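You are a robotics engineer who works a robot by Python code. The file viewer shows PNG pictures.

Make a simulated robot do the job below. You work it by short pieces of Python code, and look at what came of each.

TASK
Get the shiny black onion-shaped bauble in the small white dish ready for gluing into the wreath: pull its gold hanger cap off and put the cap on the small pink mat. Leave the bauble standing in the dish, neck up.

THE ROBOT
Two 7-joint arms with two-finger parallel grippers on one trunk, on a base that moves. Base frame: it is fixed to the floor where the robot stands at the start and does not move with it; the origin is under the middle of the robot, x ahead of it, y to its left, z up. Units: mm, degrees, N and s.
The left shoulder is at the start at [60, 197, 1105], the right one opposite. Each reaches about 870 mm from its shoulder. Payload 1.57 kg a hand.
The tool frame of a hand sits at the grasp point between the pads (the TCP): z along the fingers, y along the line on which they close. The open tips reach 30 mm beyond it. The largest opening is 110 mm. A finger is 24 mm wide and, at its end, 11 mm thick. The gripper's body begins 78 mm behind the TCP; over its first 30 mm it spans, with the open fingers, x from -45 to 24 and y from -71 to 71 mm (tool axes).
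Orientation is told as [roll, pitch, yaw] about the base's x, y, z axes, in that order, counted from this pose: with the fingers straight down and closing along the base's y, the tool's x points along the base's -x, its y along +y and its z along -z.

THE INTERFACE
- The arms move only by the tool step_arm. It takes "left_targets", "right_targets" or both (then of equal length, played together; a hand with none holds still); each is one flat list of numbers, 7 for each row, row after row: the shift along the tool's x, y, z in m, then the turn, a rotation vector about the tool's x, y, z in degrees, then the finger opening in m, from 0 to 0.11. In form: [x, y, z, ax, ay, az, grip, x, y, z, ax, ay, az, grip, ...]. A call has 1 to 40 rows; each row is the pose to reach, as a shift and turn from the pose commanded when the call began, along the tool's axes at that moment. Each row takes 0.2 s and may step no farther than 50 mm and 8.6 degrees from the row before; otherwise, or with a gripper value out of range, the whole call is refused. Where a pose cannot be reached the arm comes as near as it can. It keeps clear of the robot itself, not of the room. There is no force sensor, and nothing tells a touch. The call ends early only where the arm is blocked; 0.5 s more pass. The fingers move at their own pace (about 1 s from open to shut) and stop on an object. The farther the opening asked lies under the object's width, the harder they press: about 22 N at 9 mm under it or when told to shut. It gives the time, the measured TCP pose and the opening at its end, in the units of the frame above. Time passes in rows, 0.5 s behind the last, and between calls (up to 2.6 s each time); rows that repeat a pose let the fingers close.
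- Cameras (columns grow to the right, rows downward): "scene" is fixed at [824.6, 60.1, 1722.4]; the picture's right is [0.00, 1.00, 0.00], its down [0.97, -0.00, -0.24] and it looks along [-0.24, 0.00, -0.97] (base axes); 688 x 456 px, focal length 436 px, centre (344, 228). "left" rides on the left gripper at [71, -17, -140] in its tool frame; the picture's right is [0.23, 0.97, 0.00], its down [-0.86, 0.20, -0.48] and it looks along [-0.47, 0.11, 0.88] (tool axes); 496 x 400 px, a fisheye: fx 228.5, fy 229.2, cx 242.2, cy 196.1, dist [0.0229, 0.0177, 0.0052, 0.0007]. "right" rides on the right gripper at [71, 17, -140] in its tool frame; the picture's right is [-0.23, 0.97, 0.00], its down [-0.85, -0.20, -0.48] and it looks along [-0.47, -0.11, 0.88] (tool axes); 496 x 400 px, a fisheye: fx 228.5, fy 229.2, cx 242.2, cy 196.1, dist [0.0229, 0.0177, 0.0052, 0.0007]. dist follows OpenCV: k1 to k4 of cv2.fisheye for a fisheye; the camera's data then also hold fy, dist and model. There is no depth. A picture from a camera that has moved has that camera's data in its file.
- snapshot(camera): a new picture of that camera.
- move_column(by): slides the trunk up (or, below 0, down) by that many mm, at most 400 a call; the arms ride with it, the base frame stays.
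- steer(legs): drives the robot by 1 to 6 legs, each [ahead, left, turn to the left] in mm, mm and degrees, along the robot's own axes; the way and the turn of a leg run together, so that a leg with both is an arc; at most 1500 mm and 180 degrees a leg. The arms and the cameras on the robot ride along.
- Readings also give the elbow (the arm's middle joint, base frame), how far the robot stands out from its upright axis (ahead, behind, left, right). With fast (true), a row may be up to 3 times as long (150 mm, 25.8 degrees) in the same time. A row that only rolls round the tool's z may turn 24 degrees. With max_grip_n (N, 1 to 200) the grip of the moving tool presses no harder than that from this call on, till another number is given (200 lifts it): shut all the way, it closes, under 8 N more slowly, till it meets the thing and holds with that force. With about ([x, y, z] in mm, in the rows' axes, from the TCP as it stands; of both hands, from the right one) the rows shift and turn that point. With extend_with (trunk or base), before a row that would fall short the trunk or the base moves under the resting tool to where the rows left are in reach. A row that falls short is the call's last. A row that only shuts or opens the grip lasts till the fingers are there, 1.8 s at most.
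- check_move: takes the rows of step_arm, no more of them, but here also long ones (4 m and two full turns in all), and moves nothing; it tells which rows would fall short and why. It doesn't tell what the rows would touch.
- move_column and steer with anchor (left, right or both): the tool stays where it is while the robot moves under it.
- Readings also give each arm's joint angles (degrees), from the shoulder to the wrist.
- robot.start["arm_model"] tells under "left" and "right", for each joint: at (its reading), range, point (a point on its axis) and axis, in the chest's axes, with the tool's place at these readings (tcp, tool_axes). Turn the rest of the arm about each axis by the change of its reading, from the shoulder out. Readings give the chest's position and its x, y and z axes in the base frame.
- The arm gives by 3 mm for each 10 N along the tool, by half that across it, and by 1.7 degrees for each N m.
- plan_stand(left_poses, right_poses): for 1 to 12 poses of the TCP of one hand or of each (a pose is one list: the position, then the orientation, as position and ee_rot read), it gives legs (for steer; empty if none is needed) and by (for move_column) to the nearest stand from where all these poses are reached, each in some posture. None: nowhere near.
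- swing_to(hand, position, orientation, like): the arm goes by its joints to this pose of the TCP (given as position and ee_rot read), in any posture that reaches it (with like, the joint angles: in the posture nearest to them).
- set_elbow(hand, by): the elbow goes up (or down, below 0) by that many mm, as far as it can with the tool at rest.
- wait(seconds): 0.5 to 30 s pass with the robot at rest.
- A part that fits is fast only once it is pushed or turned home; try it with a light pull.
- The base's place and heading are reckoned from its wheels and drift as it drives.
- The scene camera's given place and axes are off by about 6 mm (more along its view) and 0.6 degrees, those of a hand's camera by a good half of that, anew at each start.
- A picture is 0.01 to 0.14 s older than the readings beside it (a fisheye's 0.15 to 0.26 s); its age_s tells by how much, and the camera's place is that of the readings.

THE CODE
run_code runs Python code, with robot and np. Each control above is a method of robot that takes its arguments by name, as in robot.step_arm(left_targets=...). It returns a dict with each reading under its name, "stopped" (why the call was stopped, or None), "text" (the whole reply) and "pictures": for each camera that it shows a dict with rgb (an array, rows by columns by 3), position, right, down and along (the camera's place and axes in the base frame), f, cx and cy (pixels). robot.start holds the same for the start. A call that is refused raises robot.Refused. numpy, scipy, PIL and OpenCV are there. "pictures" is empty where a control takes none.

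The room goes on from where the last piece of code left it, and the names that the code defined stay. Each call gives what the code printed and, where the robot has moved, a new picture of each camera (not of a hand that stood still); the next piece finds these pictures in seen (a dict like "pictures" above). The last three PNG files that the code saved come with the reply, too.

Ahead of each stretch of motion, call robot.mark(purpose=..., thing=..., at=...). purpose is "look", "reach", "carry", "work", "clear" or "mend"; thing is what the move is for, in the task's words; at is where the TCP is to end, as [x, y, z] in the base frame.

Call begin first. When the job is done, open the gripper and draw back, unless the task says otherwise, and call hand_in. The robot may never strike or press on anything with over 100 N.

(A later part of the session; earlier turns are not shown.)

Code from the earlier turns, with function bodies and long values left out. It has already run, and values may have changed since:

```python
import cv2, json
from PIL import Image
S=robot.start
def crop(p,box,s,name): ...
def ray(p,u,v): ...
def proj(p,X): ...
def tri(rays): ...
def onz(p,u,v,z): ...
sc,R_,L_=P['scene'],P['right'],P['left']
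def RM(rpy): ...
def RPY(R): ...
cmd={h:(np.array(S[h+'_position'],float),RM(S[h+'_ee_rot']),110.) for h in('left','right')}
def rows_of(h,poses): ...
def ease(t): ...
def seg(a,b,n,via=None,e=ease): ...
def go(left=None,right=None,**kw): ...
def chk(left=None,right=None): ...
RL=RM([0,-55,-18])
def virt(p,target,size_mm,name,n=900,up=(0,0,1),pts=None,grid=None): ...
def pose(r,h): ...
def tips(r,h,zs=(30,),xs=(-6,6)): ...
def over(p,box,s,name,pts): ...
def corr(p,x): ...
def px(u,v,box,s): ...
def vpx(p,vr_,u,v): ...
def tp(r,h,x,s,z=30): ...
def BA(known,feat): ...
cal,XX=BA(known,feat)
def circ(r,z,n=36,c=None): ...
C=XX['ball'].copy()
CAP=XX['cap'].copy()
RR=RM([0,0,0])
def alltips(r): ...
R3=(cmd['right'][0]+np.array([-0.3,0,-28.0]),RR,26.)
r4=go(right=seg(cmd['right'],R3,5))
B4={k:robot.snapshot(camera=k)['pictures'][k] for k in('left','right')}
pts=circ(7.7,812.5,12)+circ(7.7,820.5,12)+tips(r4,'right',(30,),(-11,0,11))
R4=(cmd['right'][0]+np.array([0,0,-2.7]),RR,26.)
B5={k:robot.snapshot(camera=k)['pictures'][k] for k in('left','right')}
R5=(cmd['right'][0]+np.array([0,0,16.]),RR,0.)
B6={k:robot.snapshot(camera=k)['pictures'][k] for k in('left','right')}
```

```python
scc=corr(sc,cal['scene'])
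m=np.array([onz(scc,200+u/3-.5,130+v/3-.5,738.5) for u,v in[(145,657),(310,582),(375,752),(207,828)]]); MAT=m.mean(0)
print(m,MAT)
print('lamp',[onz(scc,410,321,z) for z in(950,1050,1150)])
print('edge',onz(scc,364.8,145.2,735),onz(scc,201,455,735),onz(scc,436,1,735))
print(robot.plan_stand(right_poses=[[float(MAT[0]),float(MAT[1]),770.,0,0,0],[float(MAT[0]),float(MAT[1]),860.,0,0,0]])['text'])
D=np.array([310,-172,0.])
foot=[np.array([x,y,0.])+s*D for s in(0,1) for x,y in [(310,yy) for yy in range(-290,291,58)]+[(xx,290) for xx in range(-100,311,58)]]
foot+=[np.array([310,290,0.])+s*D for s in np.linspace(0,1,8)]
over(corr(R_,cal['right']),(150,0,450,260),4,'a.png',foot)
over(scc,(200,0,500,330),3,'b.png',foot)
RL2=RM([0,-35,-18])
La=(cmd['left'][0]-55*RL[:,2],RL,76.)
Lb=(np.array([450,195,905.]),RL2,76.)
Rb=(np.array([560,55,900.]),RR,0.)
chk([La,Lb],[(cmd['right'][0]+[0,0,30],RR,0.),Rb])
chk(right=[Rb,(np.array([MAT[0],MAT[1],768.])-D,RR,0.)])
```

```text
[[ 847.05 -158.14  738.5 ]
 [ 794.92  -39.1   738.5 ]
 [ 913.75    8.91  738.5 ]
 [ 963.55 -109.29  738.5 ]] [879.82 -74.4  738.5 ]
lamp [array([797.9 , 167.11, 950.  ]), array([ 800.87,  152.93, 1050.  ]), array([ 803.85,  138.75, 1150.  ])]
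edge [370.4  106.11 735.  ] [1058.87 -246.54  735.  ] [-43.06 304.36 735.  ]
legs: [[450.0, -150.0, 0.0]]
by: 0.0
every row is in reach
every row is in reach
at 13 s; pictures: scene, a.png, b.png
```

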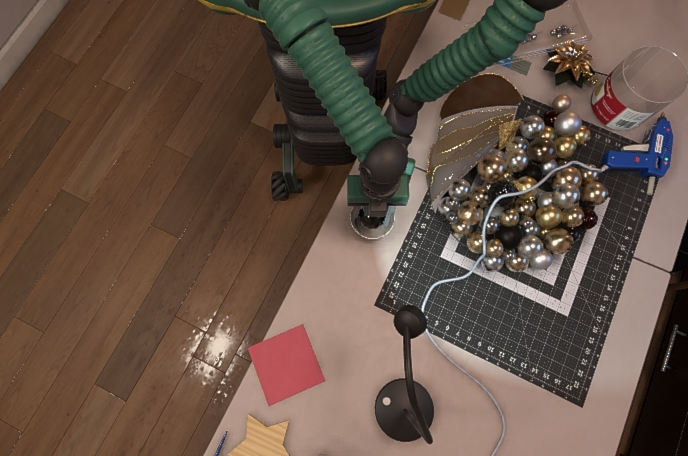

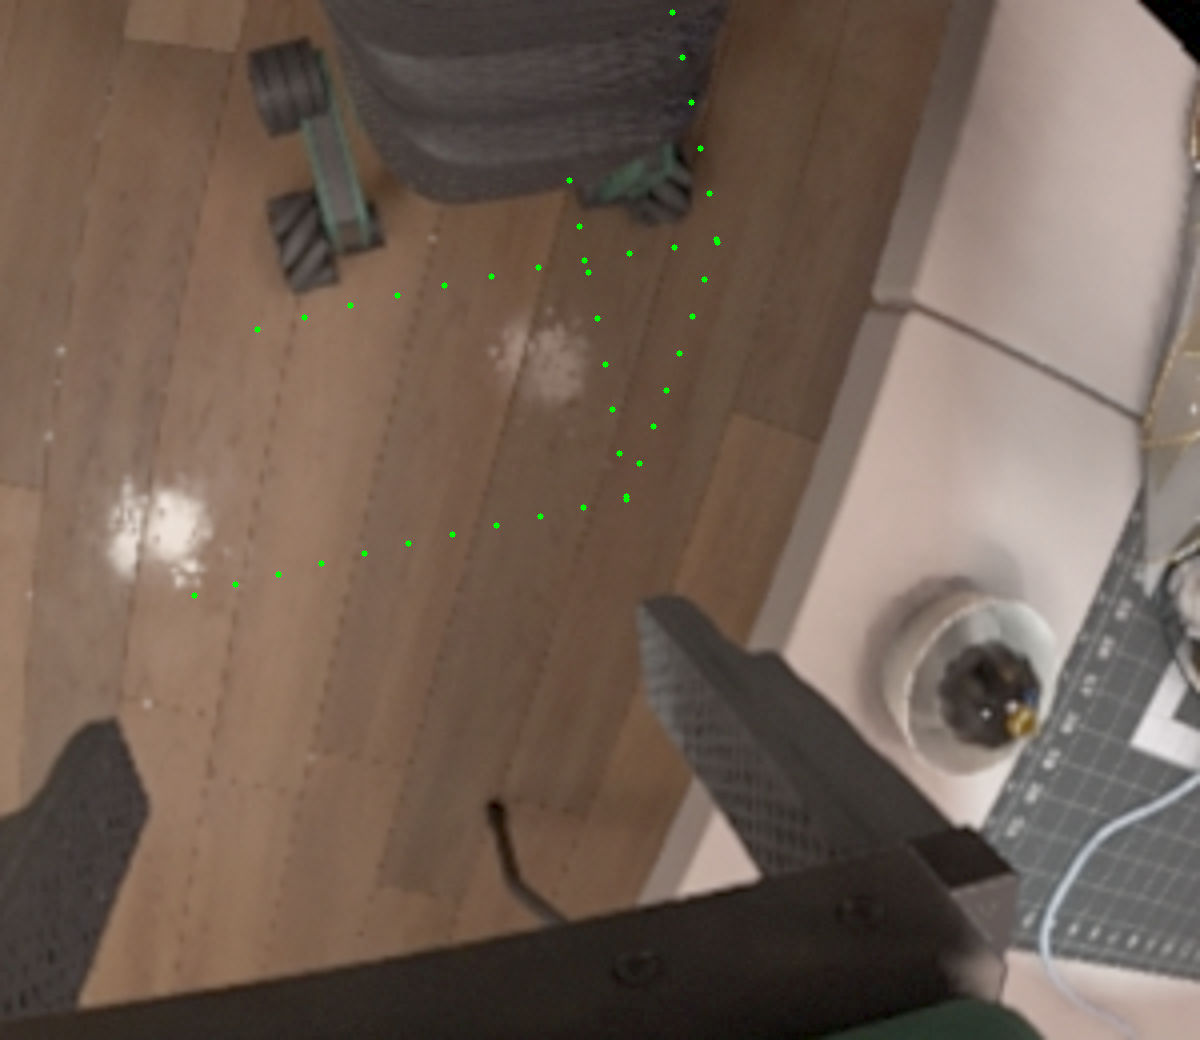

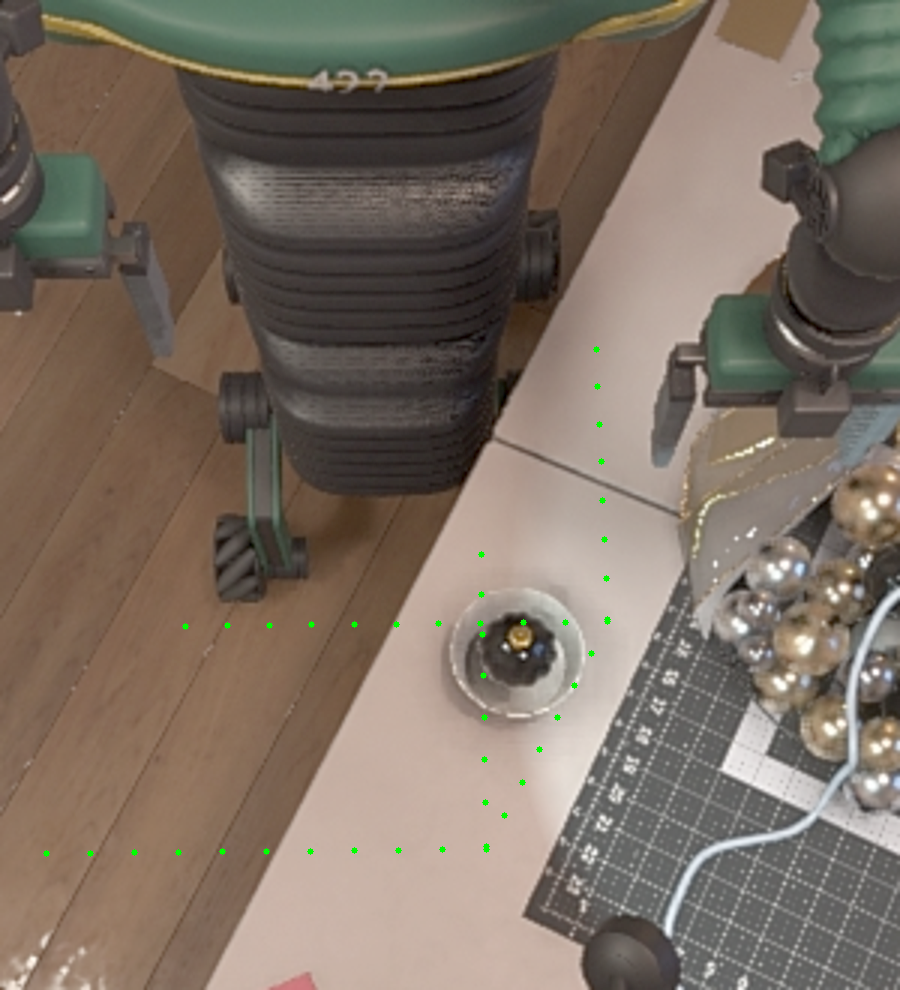

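```python
robot.mark(purpose="clear",thing="black onion-shaped bauble: let go of it in the dish",at=[548.4,120.2,799.5])
Lo=(cmd['left'][0],RL,67.)
r=seg(cmd['right'],Rb,6,via=cmd['right'][0]+[0,0,44])
r7=go([Lo]*6,r)
B7={k:robot.snapshot(camera=k)['pictures'][k] for k in('left','right')}
pts=circ(29,C[2])+circ(50,779.5)
vl=virt(corr(B7['left'],cal['left']),C+[0,0,15],130,'a.png',pts=pts)
vr=virt(corr(B7['right'],cal['right']),C+[0,0,15],130,'b.png',up=(1,0,0),pts=pts)
```

```text
time: 14.3
left_position: [549.1, 120.9, 799.2]
left_ee_rot: [-0.2, -54.8, -17.7]
left_opening: 66.4
left_joint angles: [34.4, 66.7, 36.6, 127.0, -6.4, -50.6, -43.1]
left_elbow: [316.9, 345.7, 1204.3]
right_position: [560.4, 52.2, 901.8]
right_ee_rot: [-0.2, -0.2, -0.1]
right_opening: 13.4
right_joint angles: [-20.9, 53.0, 10.7, 66.6, -10.0, 61.0, 32.3]
right_elbow: [309.4, -93.8, 1268.1]
left joints allow a turn about the tool's z of: [190.0, -190.0]
right joints allow a turn about the tool's z of: [70.0, -230.0]
trunk travel left (down, up): [-600.0, 390.0]
robot x, y, heading: [-0.9, 0.2, 0.3]
stands out: [611.0, 310.0, 422.0, 290.0]
chest position: [2.1, 1.2, 1105.8]
chest axes: [[1.0, 0.0001, -0.0027], [-0.0001, 1.0, -0.0011], [0.0027, 0.0011, 1.0]]
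at 14 s; pictures: scene, right, left, a.png, b.png
```

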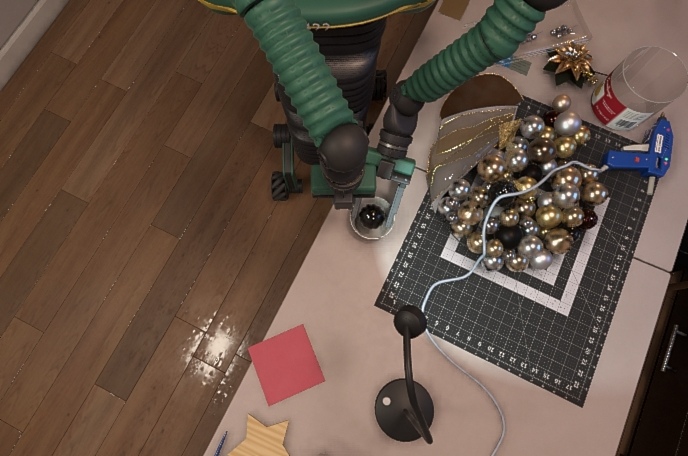

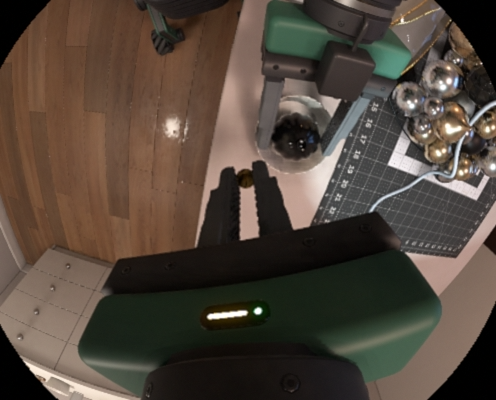

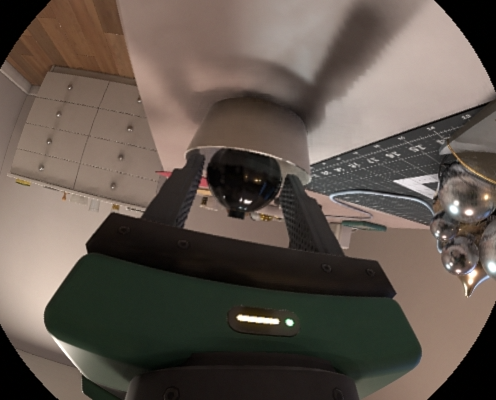

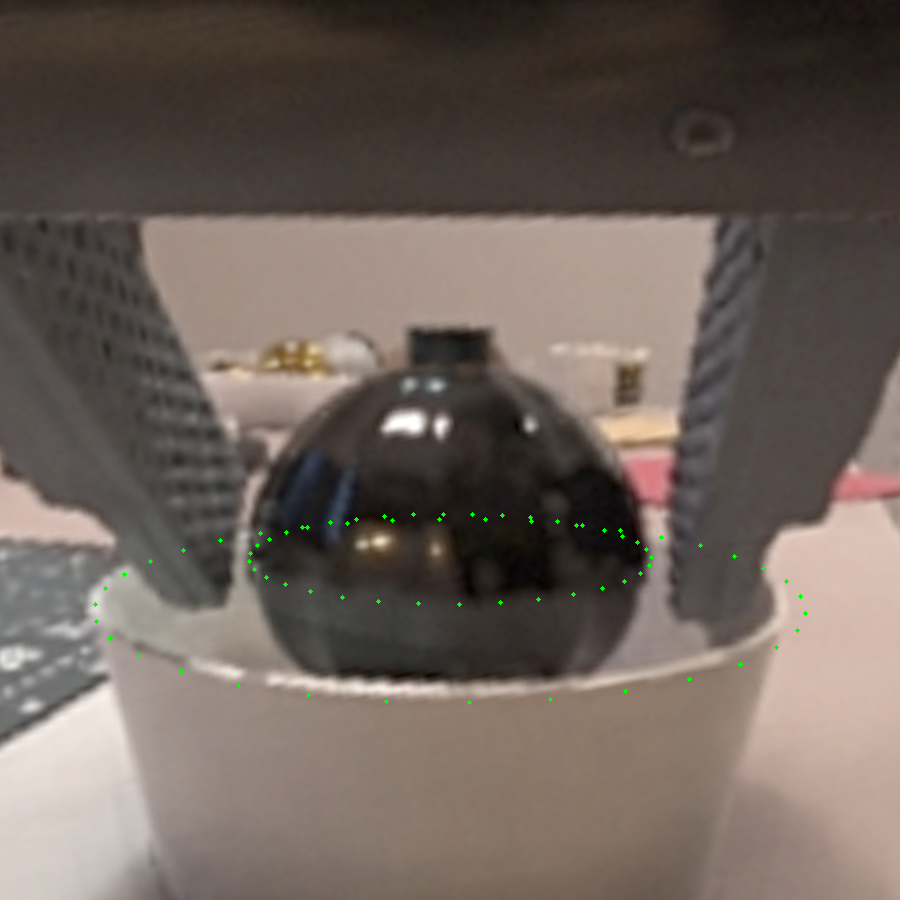

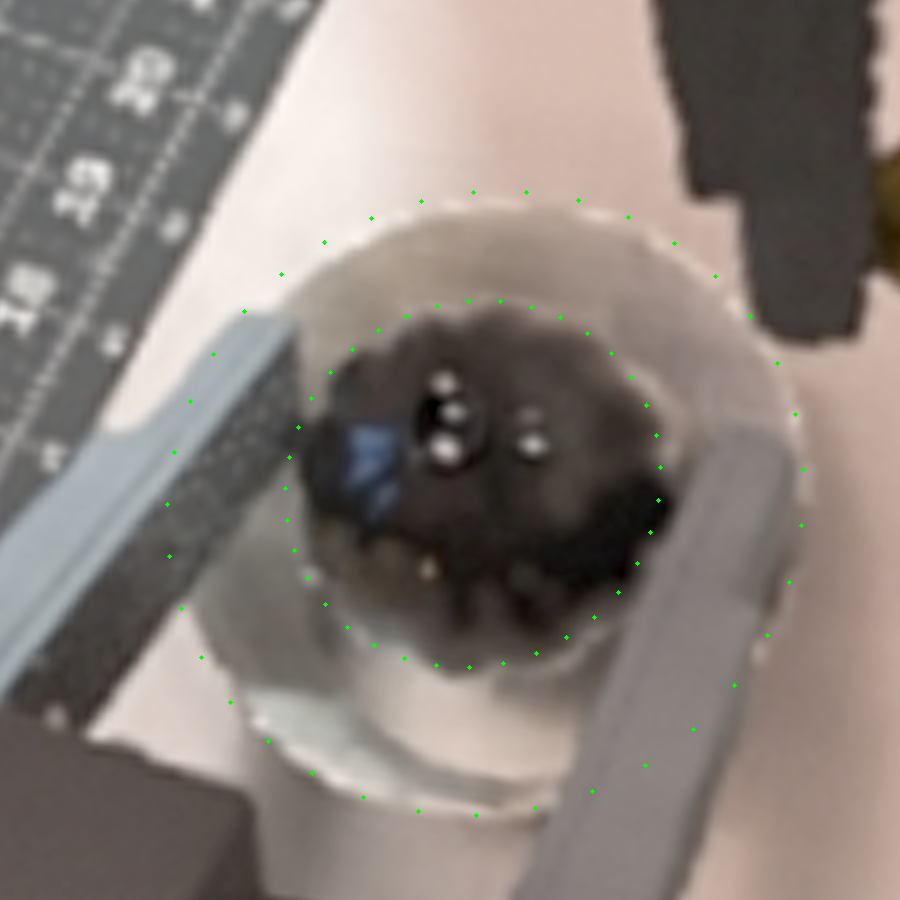

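```python
RL2=RM([0,-10,-12])
La=(cmd['left'][0]-42*RL[:,2],RL,67.)
Lb=(np.array([380,210,925.]),RL2,90.)
l=[(cmd['left'][0]-d*RL[:,2],RL,67.) for d in(6,20,42)]
l+=seg(La,Lb,8,via=La[0]-70*RL[:,2],e=lambda t:t+0.35*t*t*(1-t))
chk(l)
robot.mark(purpose="clear",thing="black onion-shaped bauble",at=[float(x) for x in Lb[0]])
r8=go(l)
```

```text
every row is in reach
time: 17.0
left_position: [377.4, 210.6, 927.2]
left_ee_rot: [-0.2, -10.1, -12.1]
left_opening: 89.8
left_joint angles: [-6.3, 7.9, -11.2, 139.3, 11.5, 23.6, -27.0]
left_elbow: [134.9, 195.1, 1408.7]
right_position: [560.4, 52.0, 901.3]
right_ee_rot: [-0.2, -0.2, -0.1]
right_opening: 13.4
right_joint angles: [-21.0, 53.2, 10.7, 66.4, -10.1, 61.2, 32.3]
right_elbow: [309.2, -94.6, 1263.0]
left joints allow a turn about the tool's z of: [220.0, -220.0]
trunk travel left (down, up): [-600.0, 390.0]
robot x, y, heading: [-0.9, 0.2, 0.3]
stands out: [611.0, 310.0, 289.0, 290.0]
chest position: [3.0, 1.3, 1104.7]
chest axes: [[1.0, 0.0, -0.0021], [0.0, 1.0, -0.001], [0.0021, 0.001, 1.0]]
at 17 s; pictures: scene, left
```

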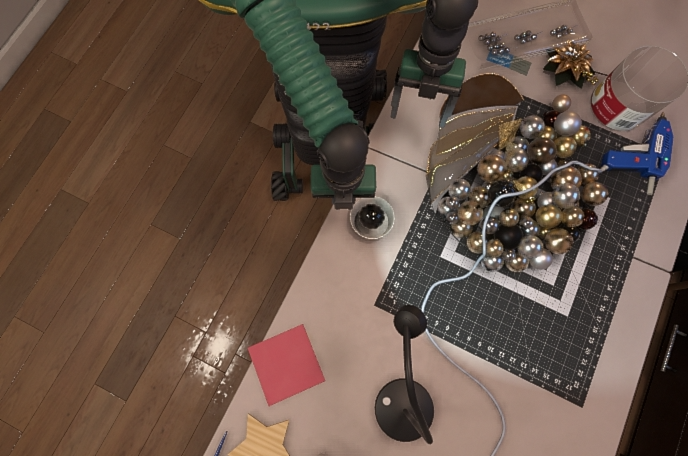

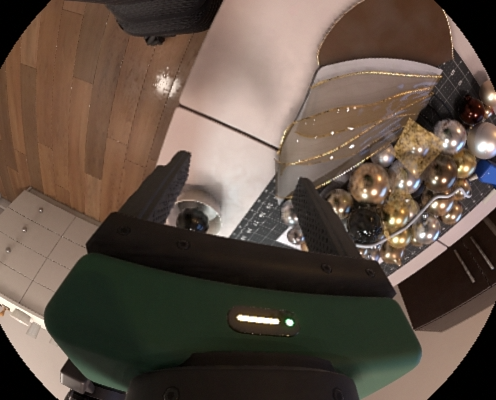

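```python
robot.mark(purpose="carry",thing="gold hanger cap to the small pink mat",at=[float(MAT[0]),float(MAT[1]),769.0])
r9=robot.steer(legs=[[315,-174,0]])
print(r9['text'])
```

```text
time: 19.9
left_position: [708.1, 32.7, 927.3]
left_ee_rot: [0.0, -9.9, -12.3]
left_opening: 89.8
left_joint angles: [-6.5, 8.1, -11.3, 139.2, 11.1, 23.7, -26.5]
left_elbow: [468.8, 17.8, 1407.6]
right_position: [888.2, -123.8, 901.2]
right_ee_rot: [-0.2, -0.2, -0.2]
right_opening: 13.4
right_joint angles: [-21.0, 53.2, 10.7, 66.4, -10.1, 61.2, 32.3]
right_elbow: [637.5, -272.1, 1264.3]
trunk travel left (down, up): [-601.0, 389.0]
robot x, y, heading: [327.5, -176.7, 0.1]
stands out: [611.0, 310.0, 290.0, 291.0]
chest position: [332.7, -174.8, 1106.0]
chest axes: [[1.0, -0.0026, -0.0019], [0.0026, 1.0, -0.001], [0.0019, 0.0009, 1.0]]
at 20 s; pictures: scene, right, left
```

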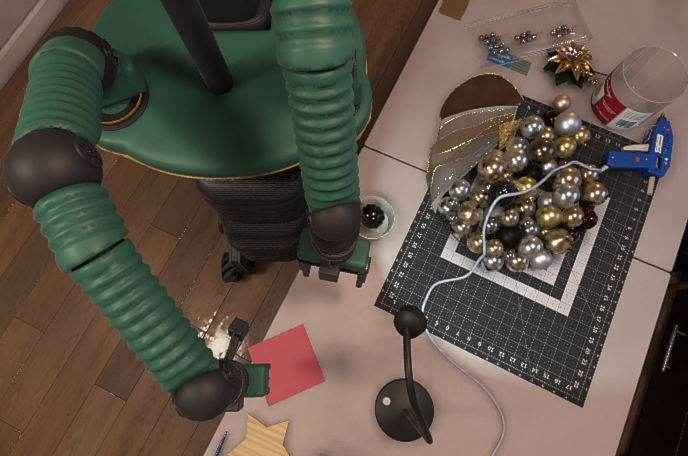

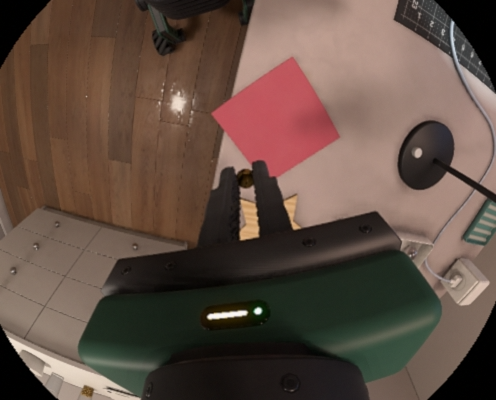

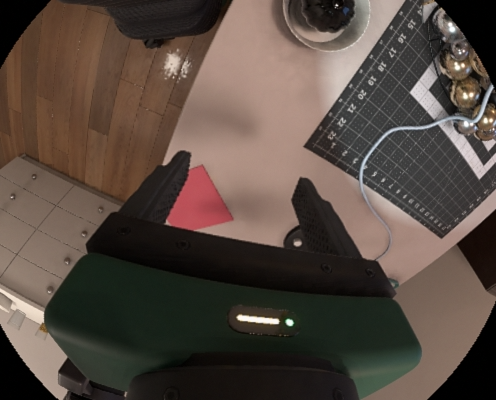

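```python
cmd['left']=(np.array(r9['left_position']),RM(r9['left_ee_rot']),90.)
cmd['right']=(np.array(r9['right_position']),RM(r9['right_ee_rot']),0.)
E={k:corr(robot.snapshot(camera=k)['pictures'][k],cal[k]) for k in('left','right')}
def corners_top(p,z,name,c0,size=260,n=1040):
    a=(np.arange(n)-n/2+.5)*size/n; U,V=np.meshgrid(a,a)
    X=np.stack([c0[0]+V.ravel(),c0[1]+U.ravel(),np.full(n*n,z)],1)
    uv=proj(p,X).astype(np.float32).reshape(n,n,2)
    im=cv2.remap(np.asarray(p['rgb']).astype(np.uint8),uv[...,0],uv[...,1],cv2.INTER_CUBIC)
    if name: Image.fromarray(im).save(name)
    return im
a=corners_top(E['right'],738.5,None,MAT); b=corners_top(E['left'],738.5,None,MAT); c=corners_top(scc,738.5,None,MAT)
Image.fromarray(a).save('a.png'); Image.fromarray(b).save('b.png'); Image.fromarray(c).save('c.png')
```

```text
at 20 s; pictures: a.png, b.png, c.png
```

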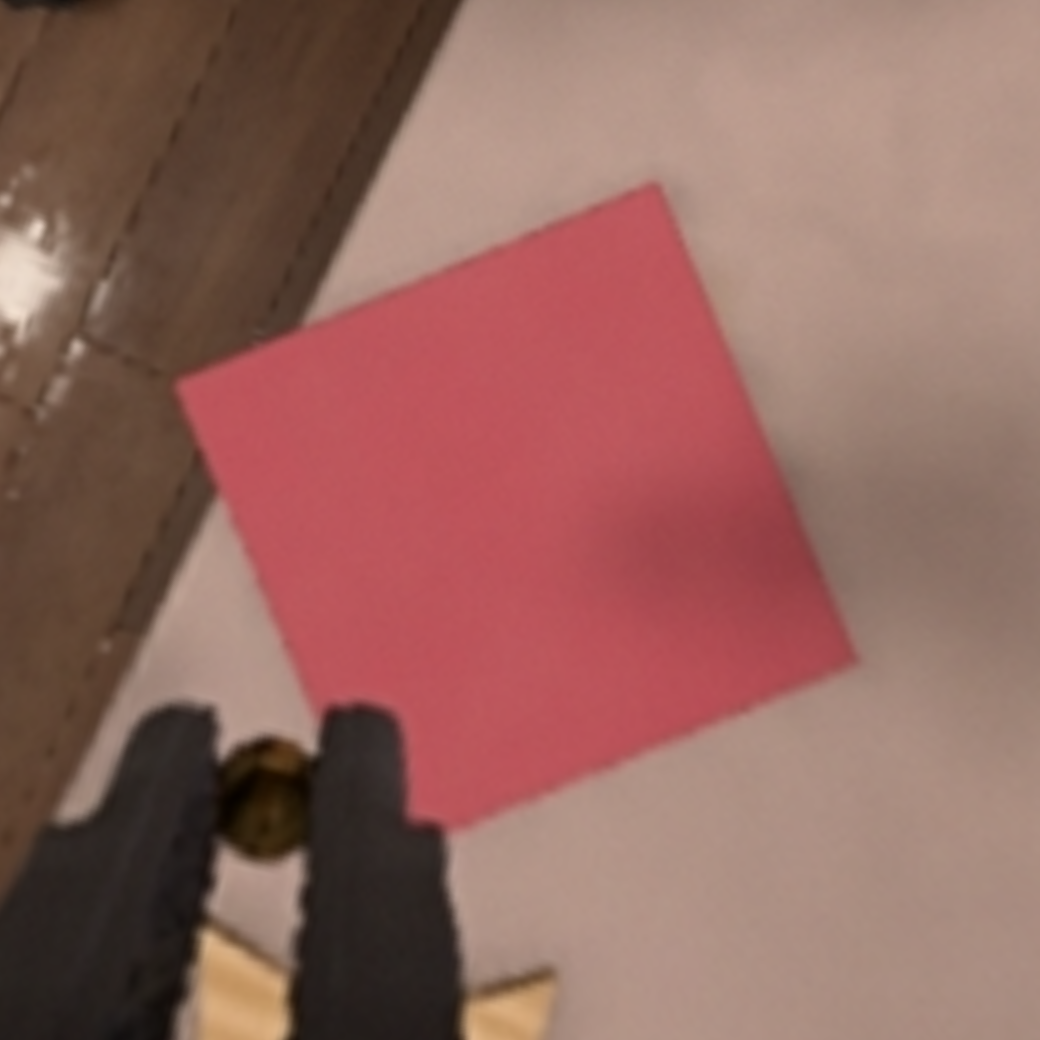

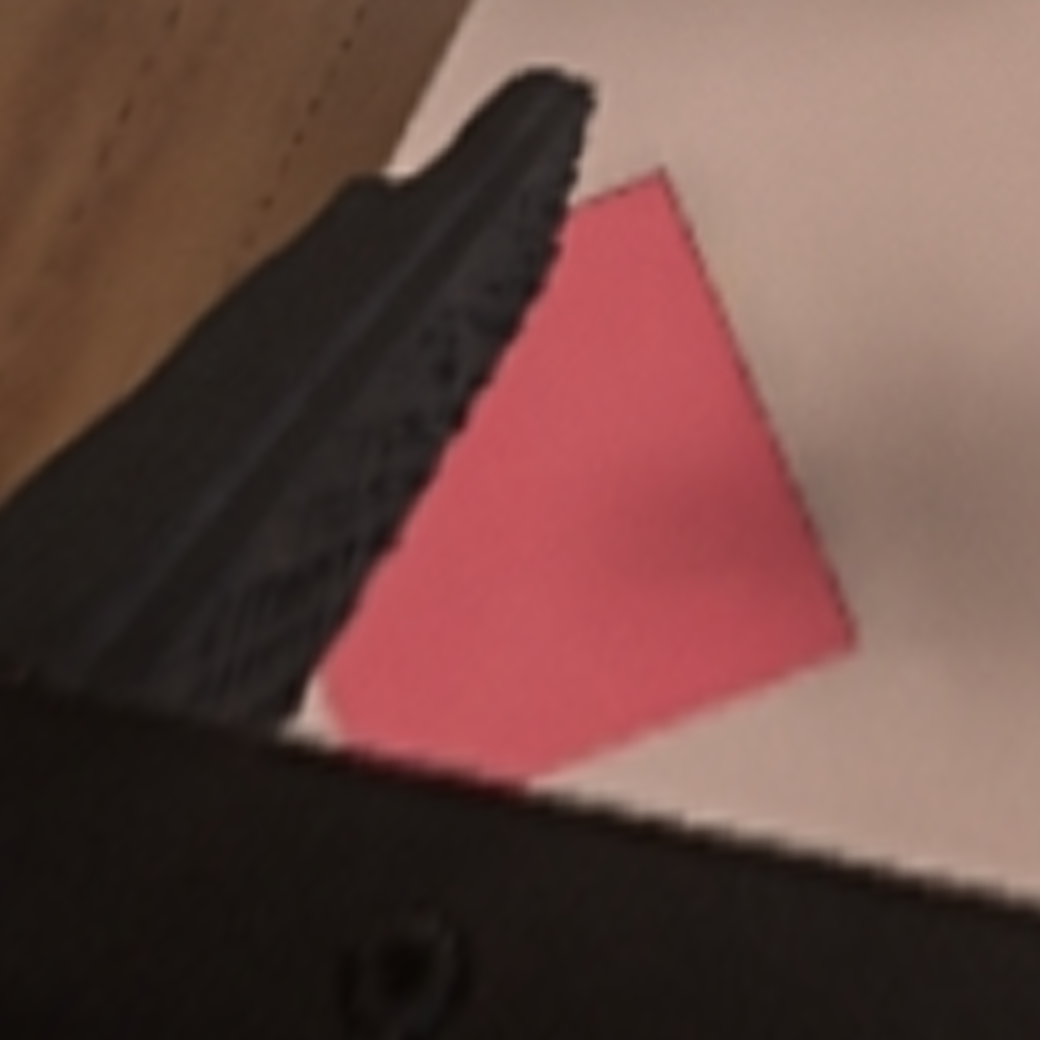

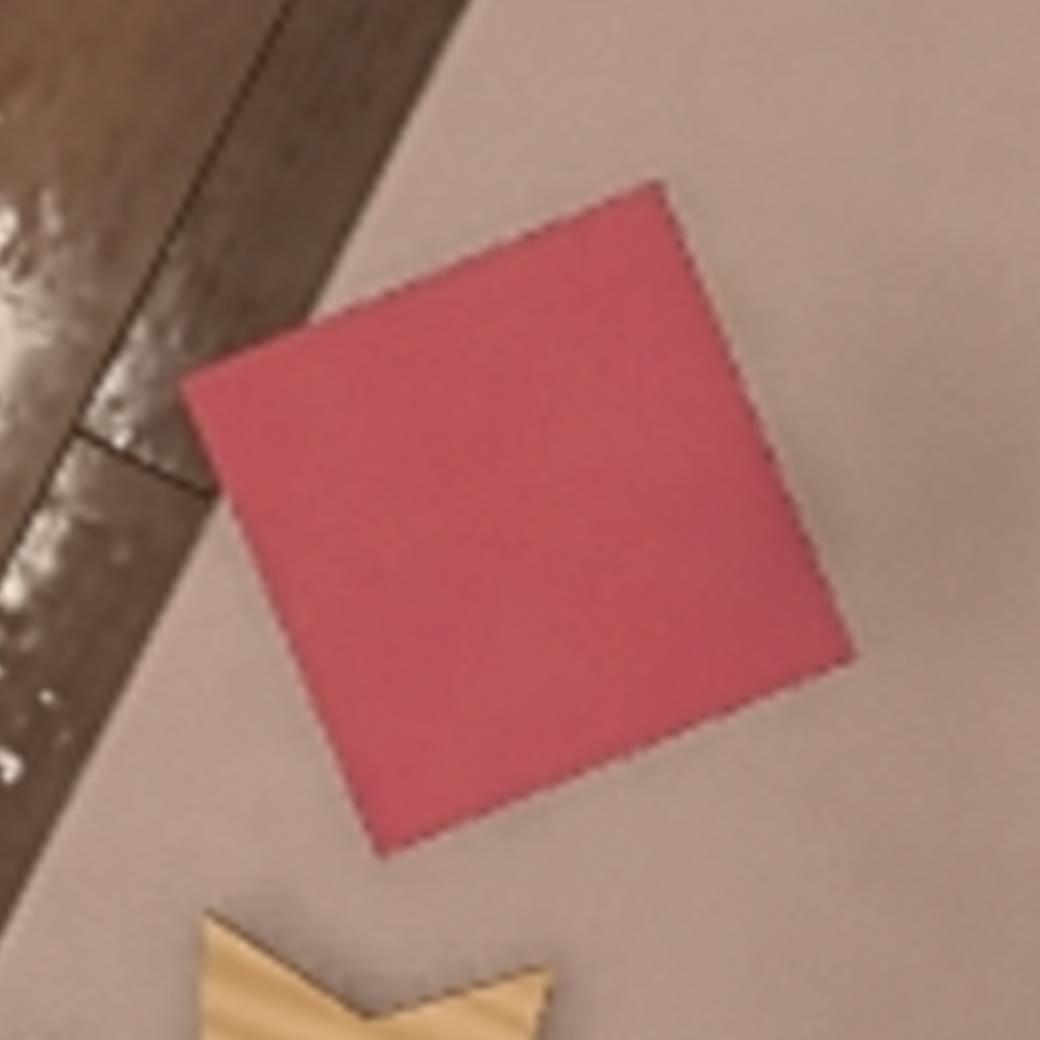

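```python
robot.mark(purpose="carry",thing="gold hanger cap to the small pink mat",at=[880.,-74.,769.])
Rc=(np.array([880.,-74.,777.]),cmd['right'][1],0.)
r=seg(cmd['right'],Rc,9,via=np.array([880.,-74.,865.]),e=lambda t:3*t*t-2*t**3)
chk(right=r)
r10=go(right=r)
F={k:corr(robot.snapshot(camera=k)['pictures'][k],cal[k]) for k in('left','right')}
a=corners_top(F['right'],738.5,'a.png',MAT)
pts=tips(r10,'right',(30,),(-11,0,11))
vl=virt(F['left'],[880,-74,745],150,'b.png',pts=pts)
```

```text
every row is in reach
time: 22.3
left_position: [708.2, 33.0, 927.1]
left_ee_rot: [0.0, -9.9, -12.3]
left_opening: 89.8
left_joint angles: [-6.5, 8.1, -11.3, 139.3, 11.1, 23.6, -26.5]
left_elbow: [468.8, 17.8, 1407.6]
right_position: [880.0, -73.4, 777.1]
right_ee_rot: [-0.2, -0.2, -0.2]
right_opening: 13.4
right_joint angles: [-26.3, 70.5, 11.3, 56.8, -13.6, 53.7, 38.2]
right_elbow: [660.3, -232.8, 1176.6]
right joints allow a turn about the tool's z of: [0.0, -230.0]
trunk travel left (down, up): [-601.0, 389.0]
robot x, y, heading: [327.5, -176.6, 0.1]
stands out: [604.0, 310.0, 290.0, 291.0]
chest position: [333.0, -174.4, 1106.5]
chest axes: [[1.0, -0.0026, -0.0022], [0.0025, 1.0, -0.0013], [0.0022, 0.0013, 1.0]]
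at 22 s; pictures: scene, right, a.png, b.png
```

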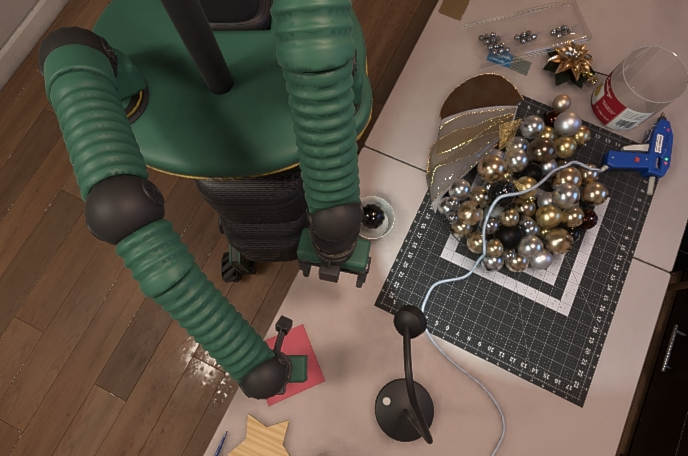

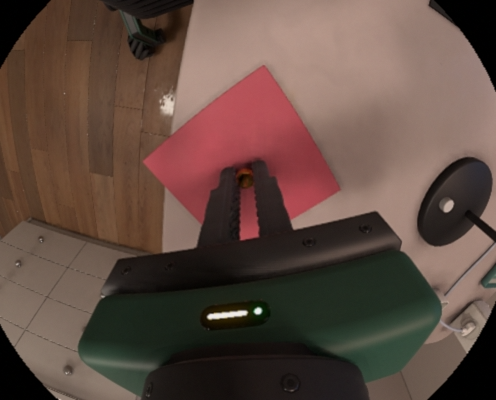

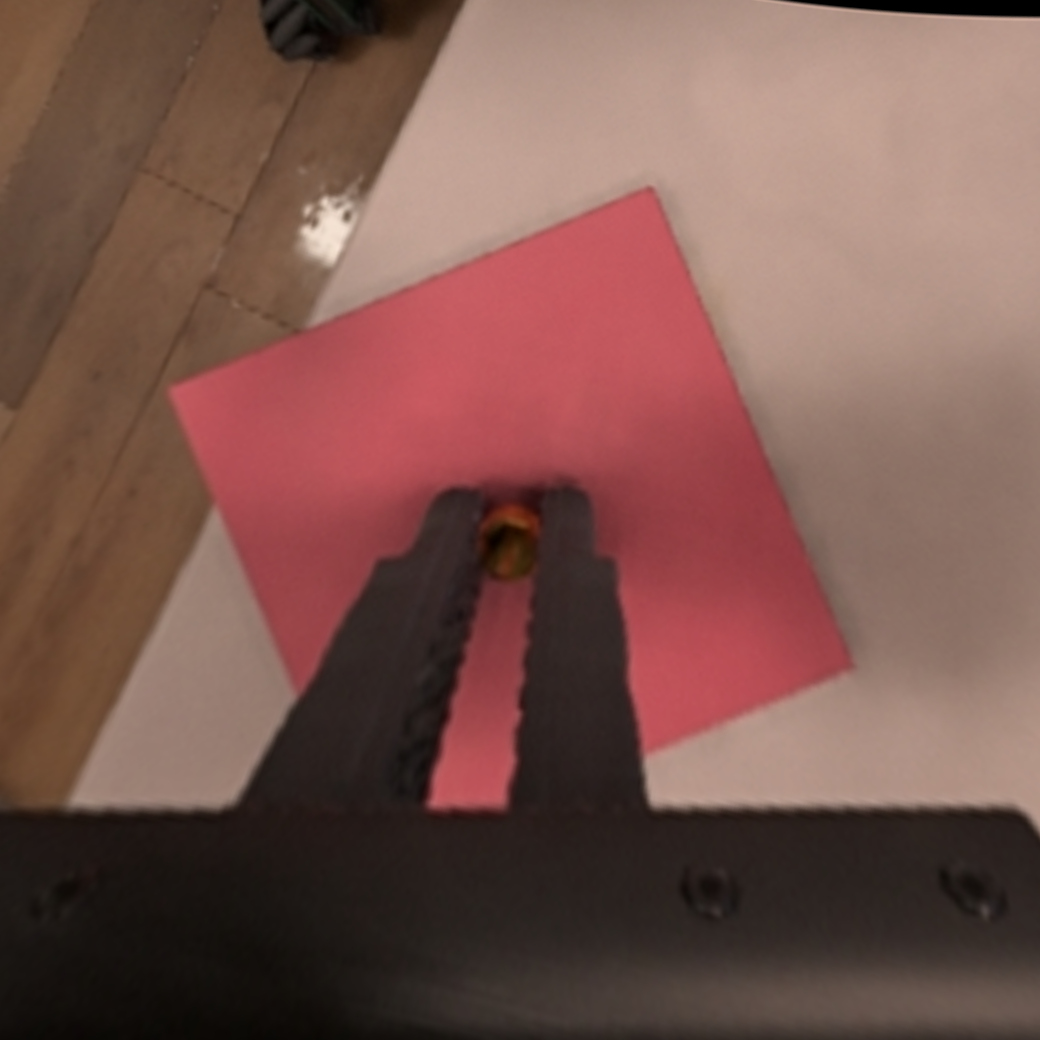

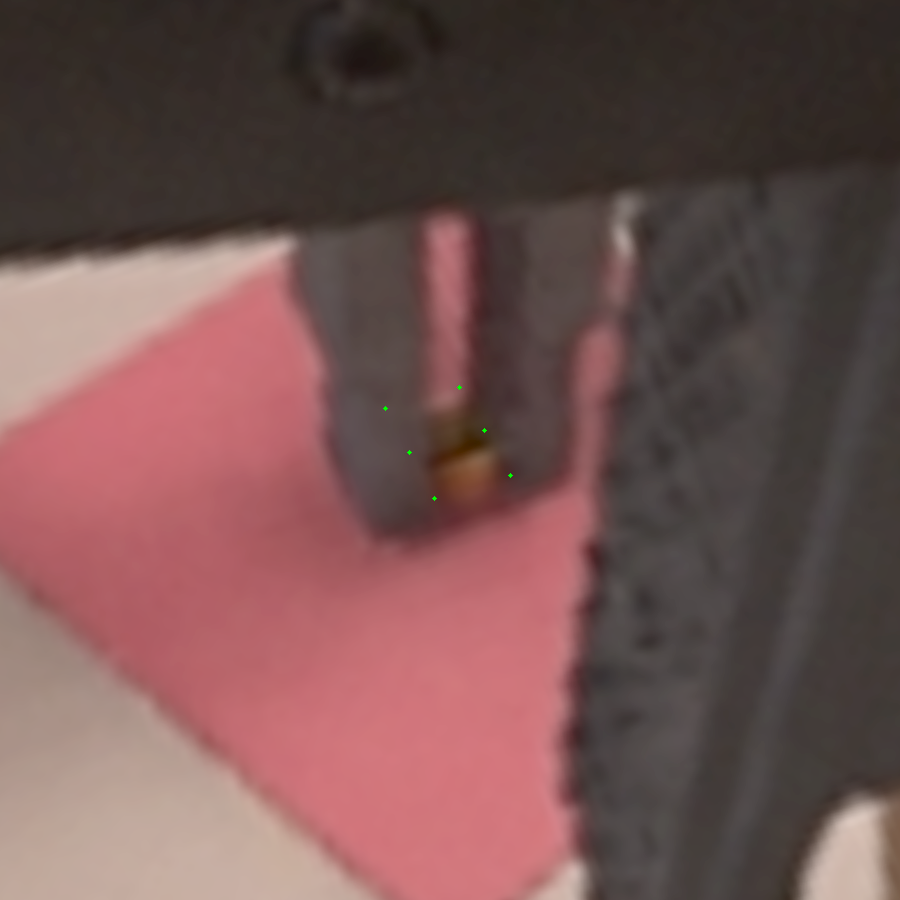

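```python
pts=tips(S,'right',(30,),(-11,0,11))
over(corr(R_,cal['right']),(150,130,350,230),6,'a.png',pts)
over(F['right'],(200,140,300,220),10,'b.png',tips(r10,'right',(30,),(-11,0,11)))
b=corners_top(F['left'],738.5,'c.png',MAT)
```

```text
at 22 s; pictures: a.png, b.png, c.png
```

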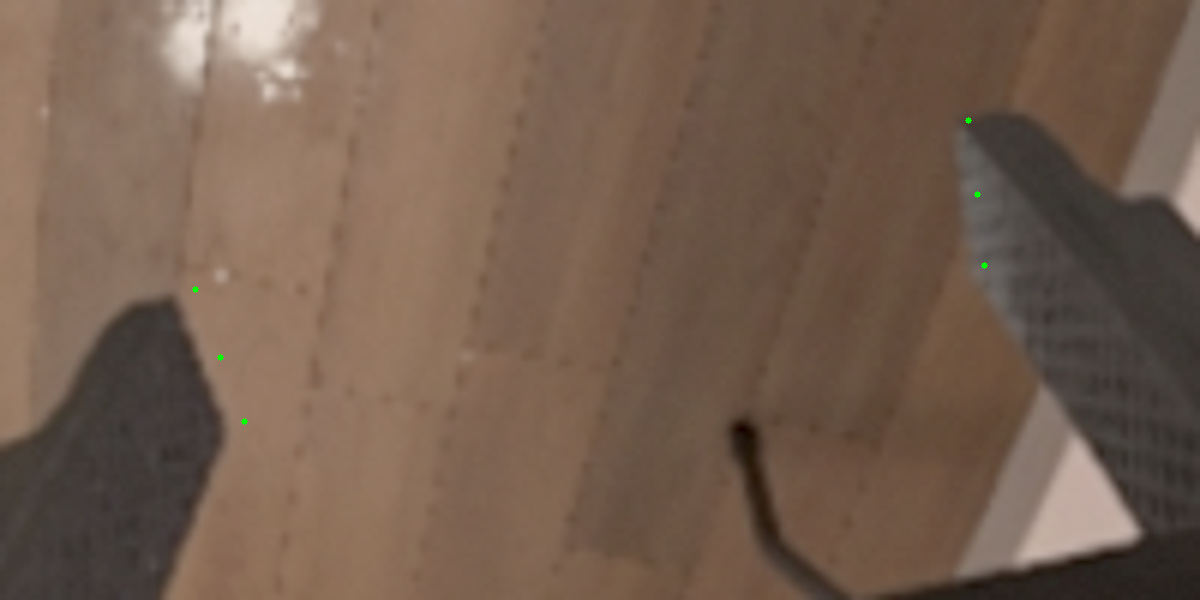

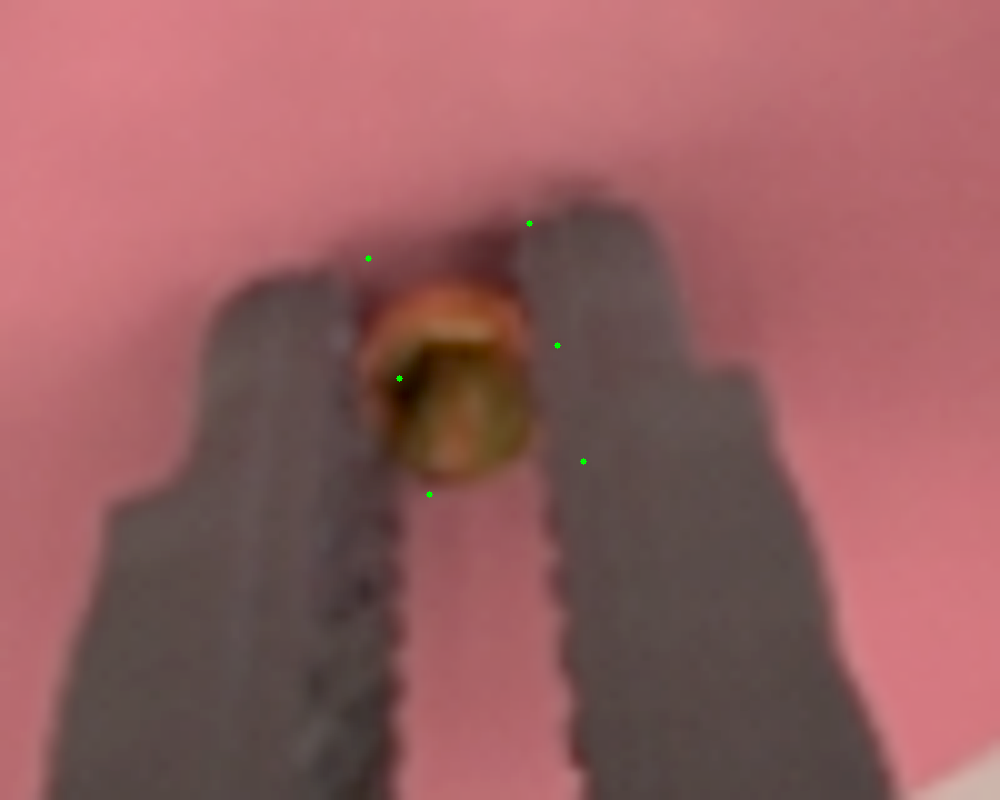

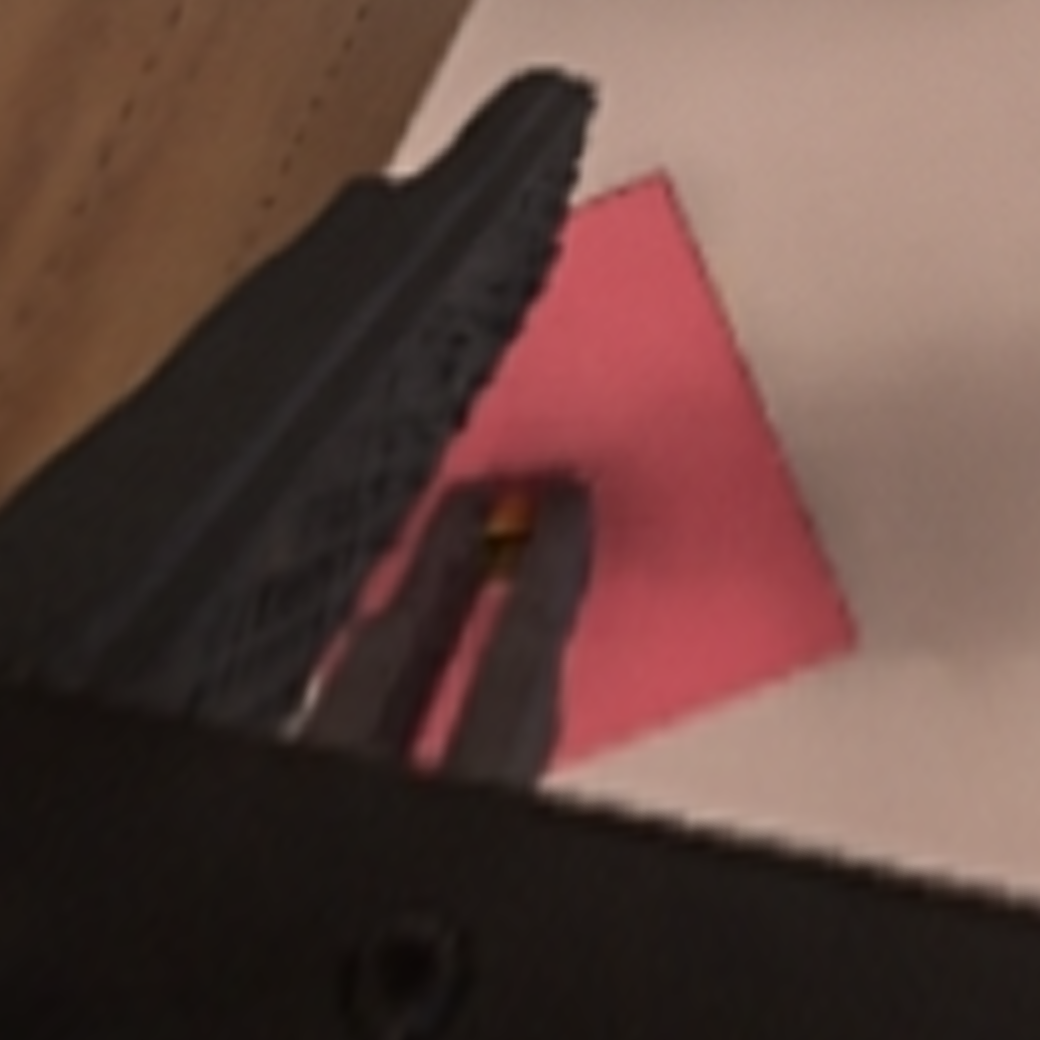

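```python
Rd=(cmd['right'][0]+[0,0,-7.7],cmd['right'][1],0.)
r11=go(right=seg(cmd['right'],Rd,3))
robot.mark(purpose="clear",thing="gold hanger cap: let go of it on the pink mat",at=[880.,-74.,769.])
r12=go(right=[(Rd[0],Rd[1],36.)])
G={k:corr(robot.snapshot(camera=k)['pictures'][k],cal[k]) for k in('left','right')}
a=corners_top(G['right'],738.5,'a.png',MAT,size=130)
vl=virt(G['left'],[880,-74,745],100,'b.png')
```

```text
time: 23.3
left_position: [707.9, 32.8, 927.3]
left_ee_rot: [0.0, -9.9, -12.3]
left_opening: 89.8
left_joint angles: [-6.5, 8.2, -11.3, 139.2, 11.2, 23.5, -26.6]
left_elbow: [467.3, 17.1, 1409.9]
right_position: [880.9, -73.5, 772.2]
right_ee_rot: [-0.2, -0.2, -0.2]
right_opening: 13.4
right_joint angles: [-26.3, 71.5, 11.3, 55.9, -13.6, 53.6, 38.0]
right_elbow: [659.9, -229.0, 1171.0]
right joints allow a turn about the tool's z of: [0.0, -230.0]
trunk travel left (down, up): [-601.0, 389.0]
robot x, y, heading: [327.5, -176.6, 0.1]
stands out: [605.0, 310.0, 290.0, 291.0]
chest position: [332.7, -175.5, 1104.5]
chest axes: [[1.0, -0.0026, -0.0016], [0.0026, 1.0, -0.001], [0.0016, 0.001, 1.0]]
time: 24.3
left_position: [707.8, 32.4, 927.4]
left_ee_rot: [0.1, -9.9, -12.3]
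left_opening: 89.8
left_joint angles: [-6.5, 8.2, -11.3, 139.2, 11.2, 23.6, -26.6]
left_elbow: [466.6, 17.3, 1410.8]
right_position: [881.5, -74.5, 772.9]
right_ee_rot: [-0.2, -0.2, -0.2]
right_opening: 35.3
right_joint angles: [-26.2, 71.5, 11.2, 55.8, -13.6, 53.7, 37.9]
right_elbow: [662.1, -234.9, 1172.6]
right joints allow a turn about the tool's z of: [0.0, -230.0]
trunk travel left (down, up): [-601.0, 389.0]
robot x, y, heading: [327.5, -176.6, -0.0]
stands out: [606.0, 310.0, 290.0, 291.0]
chest position: [332.5, -176.0, 1104.4]
chest axes: [[1.0, -0.0026, -0.0014], [0.0026, 1.0, -0.0005], [0.0014, 0.0005, 1.0]]
at 24 s; pictures: scene, right, a.png, b.png
```

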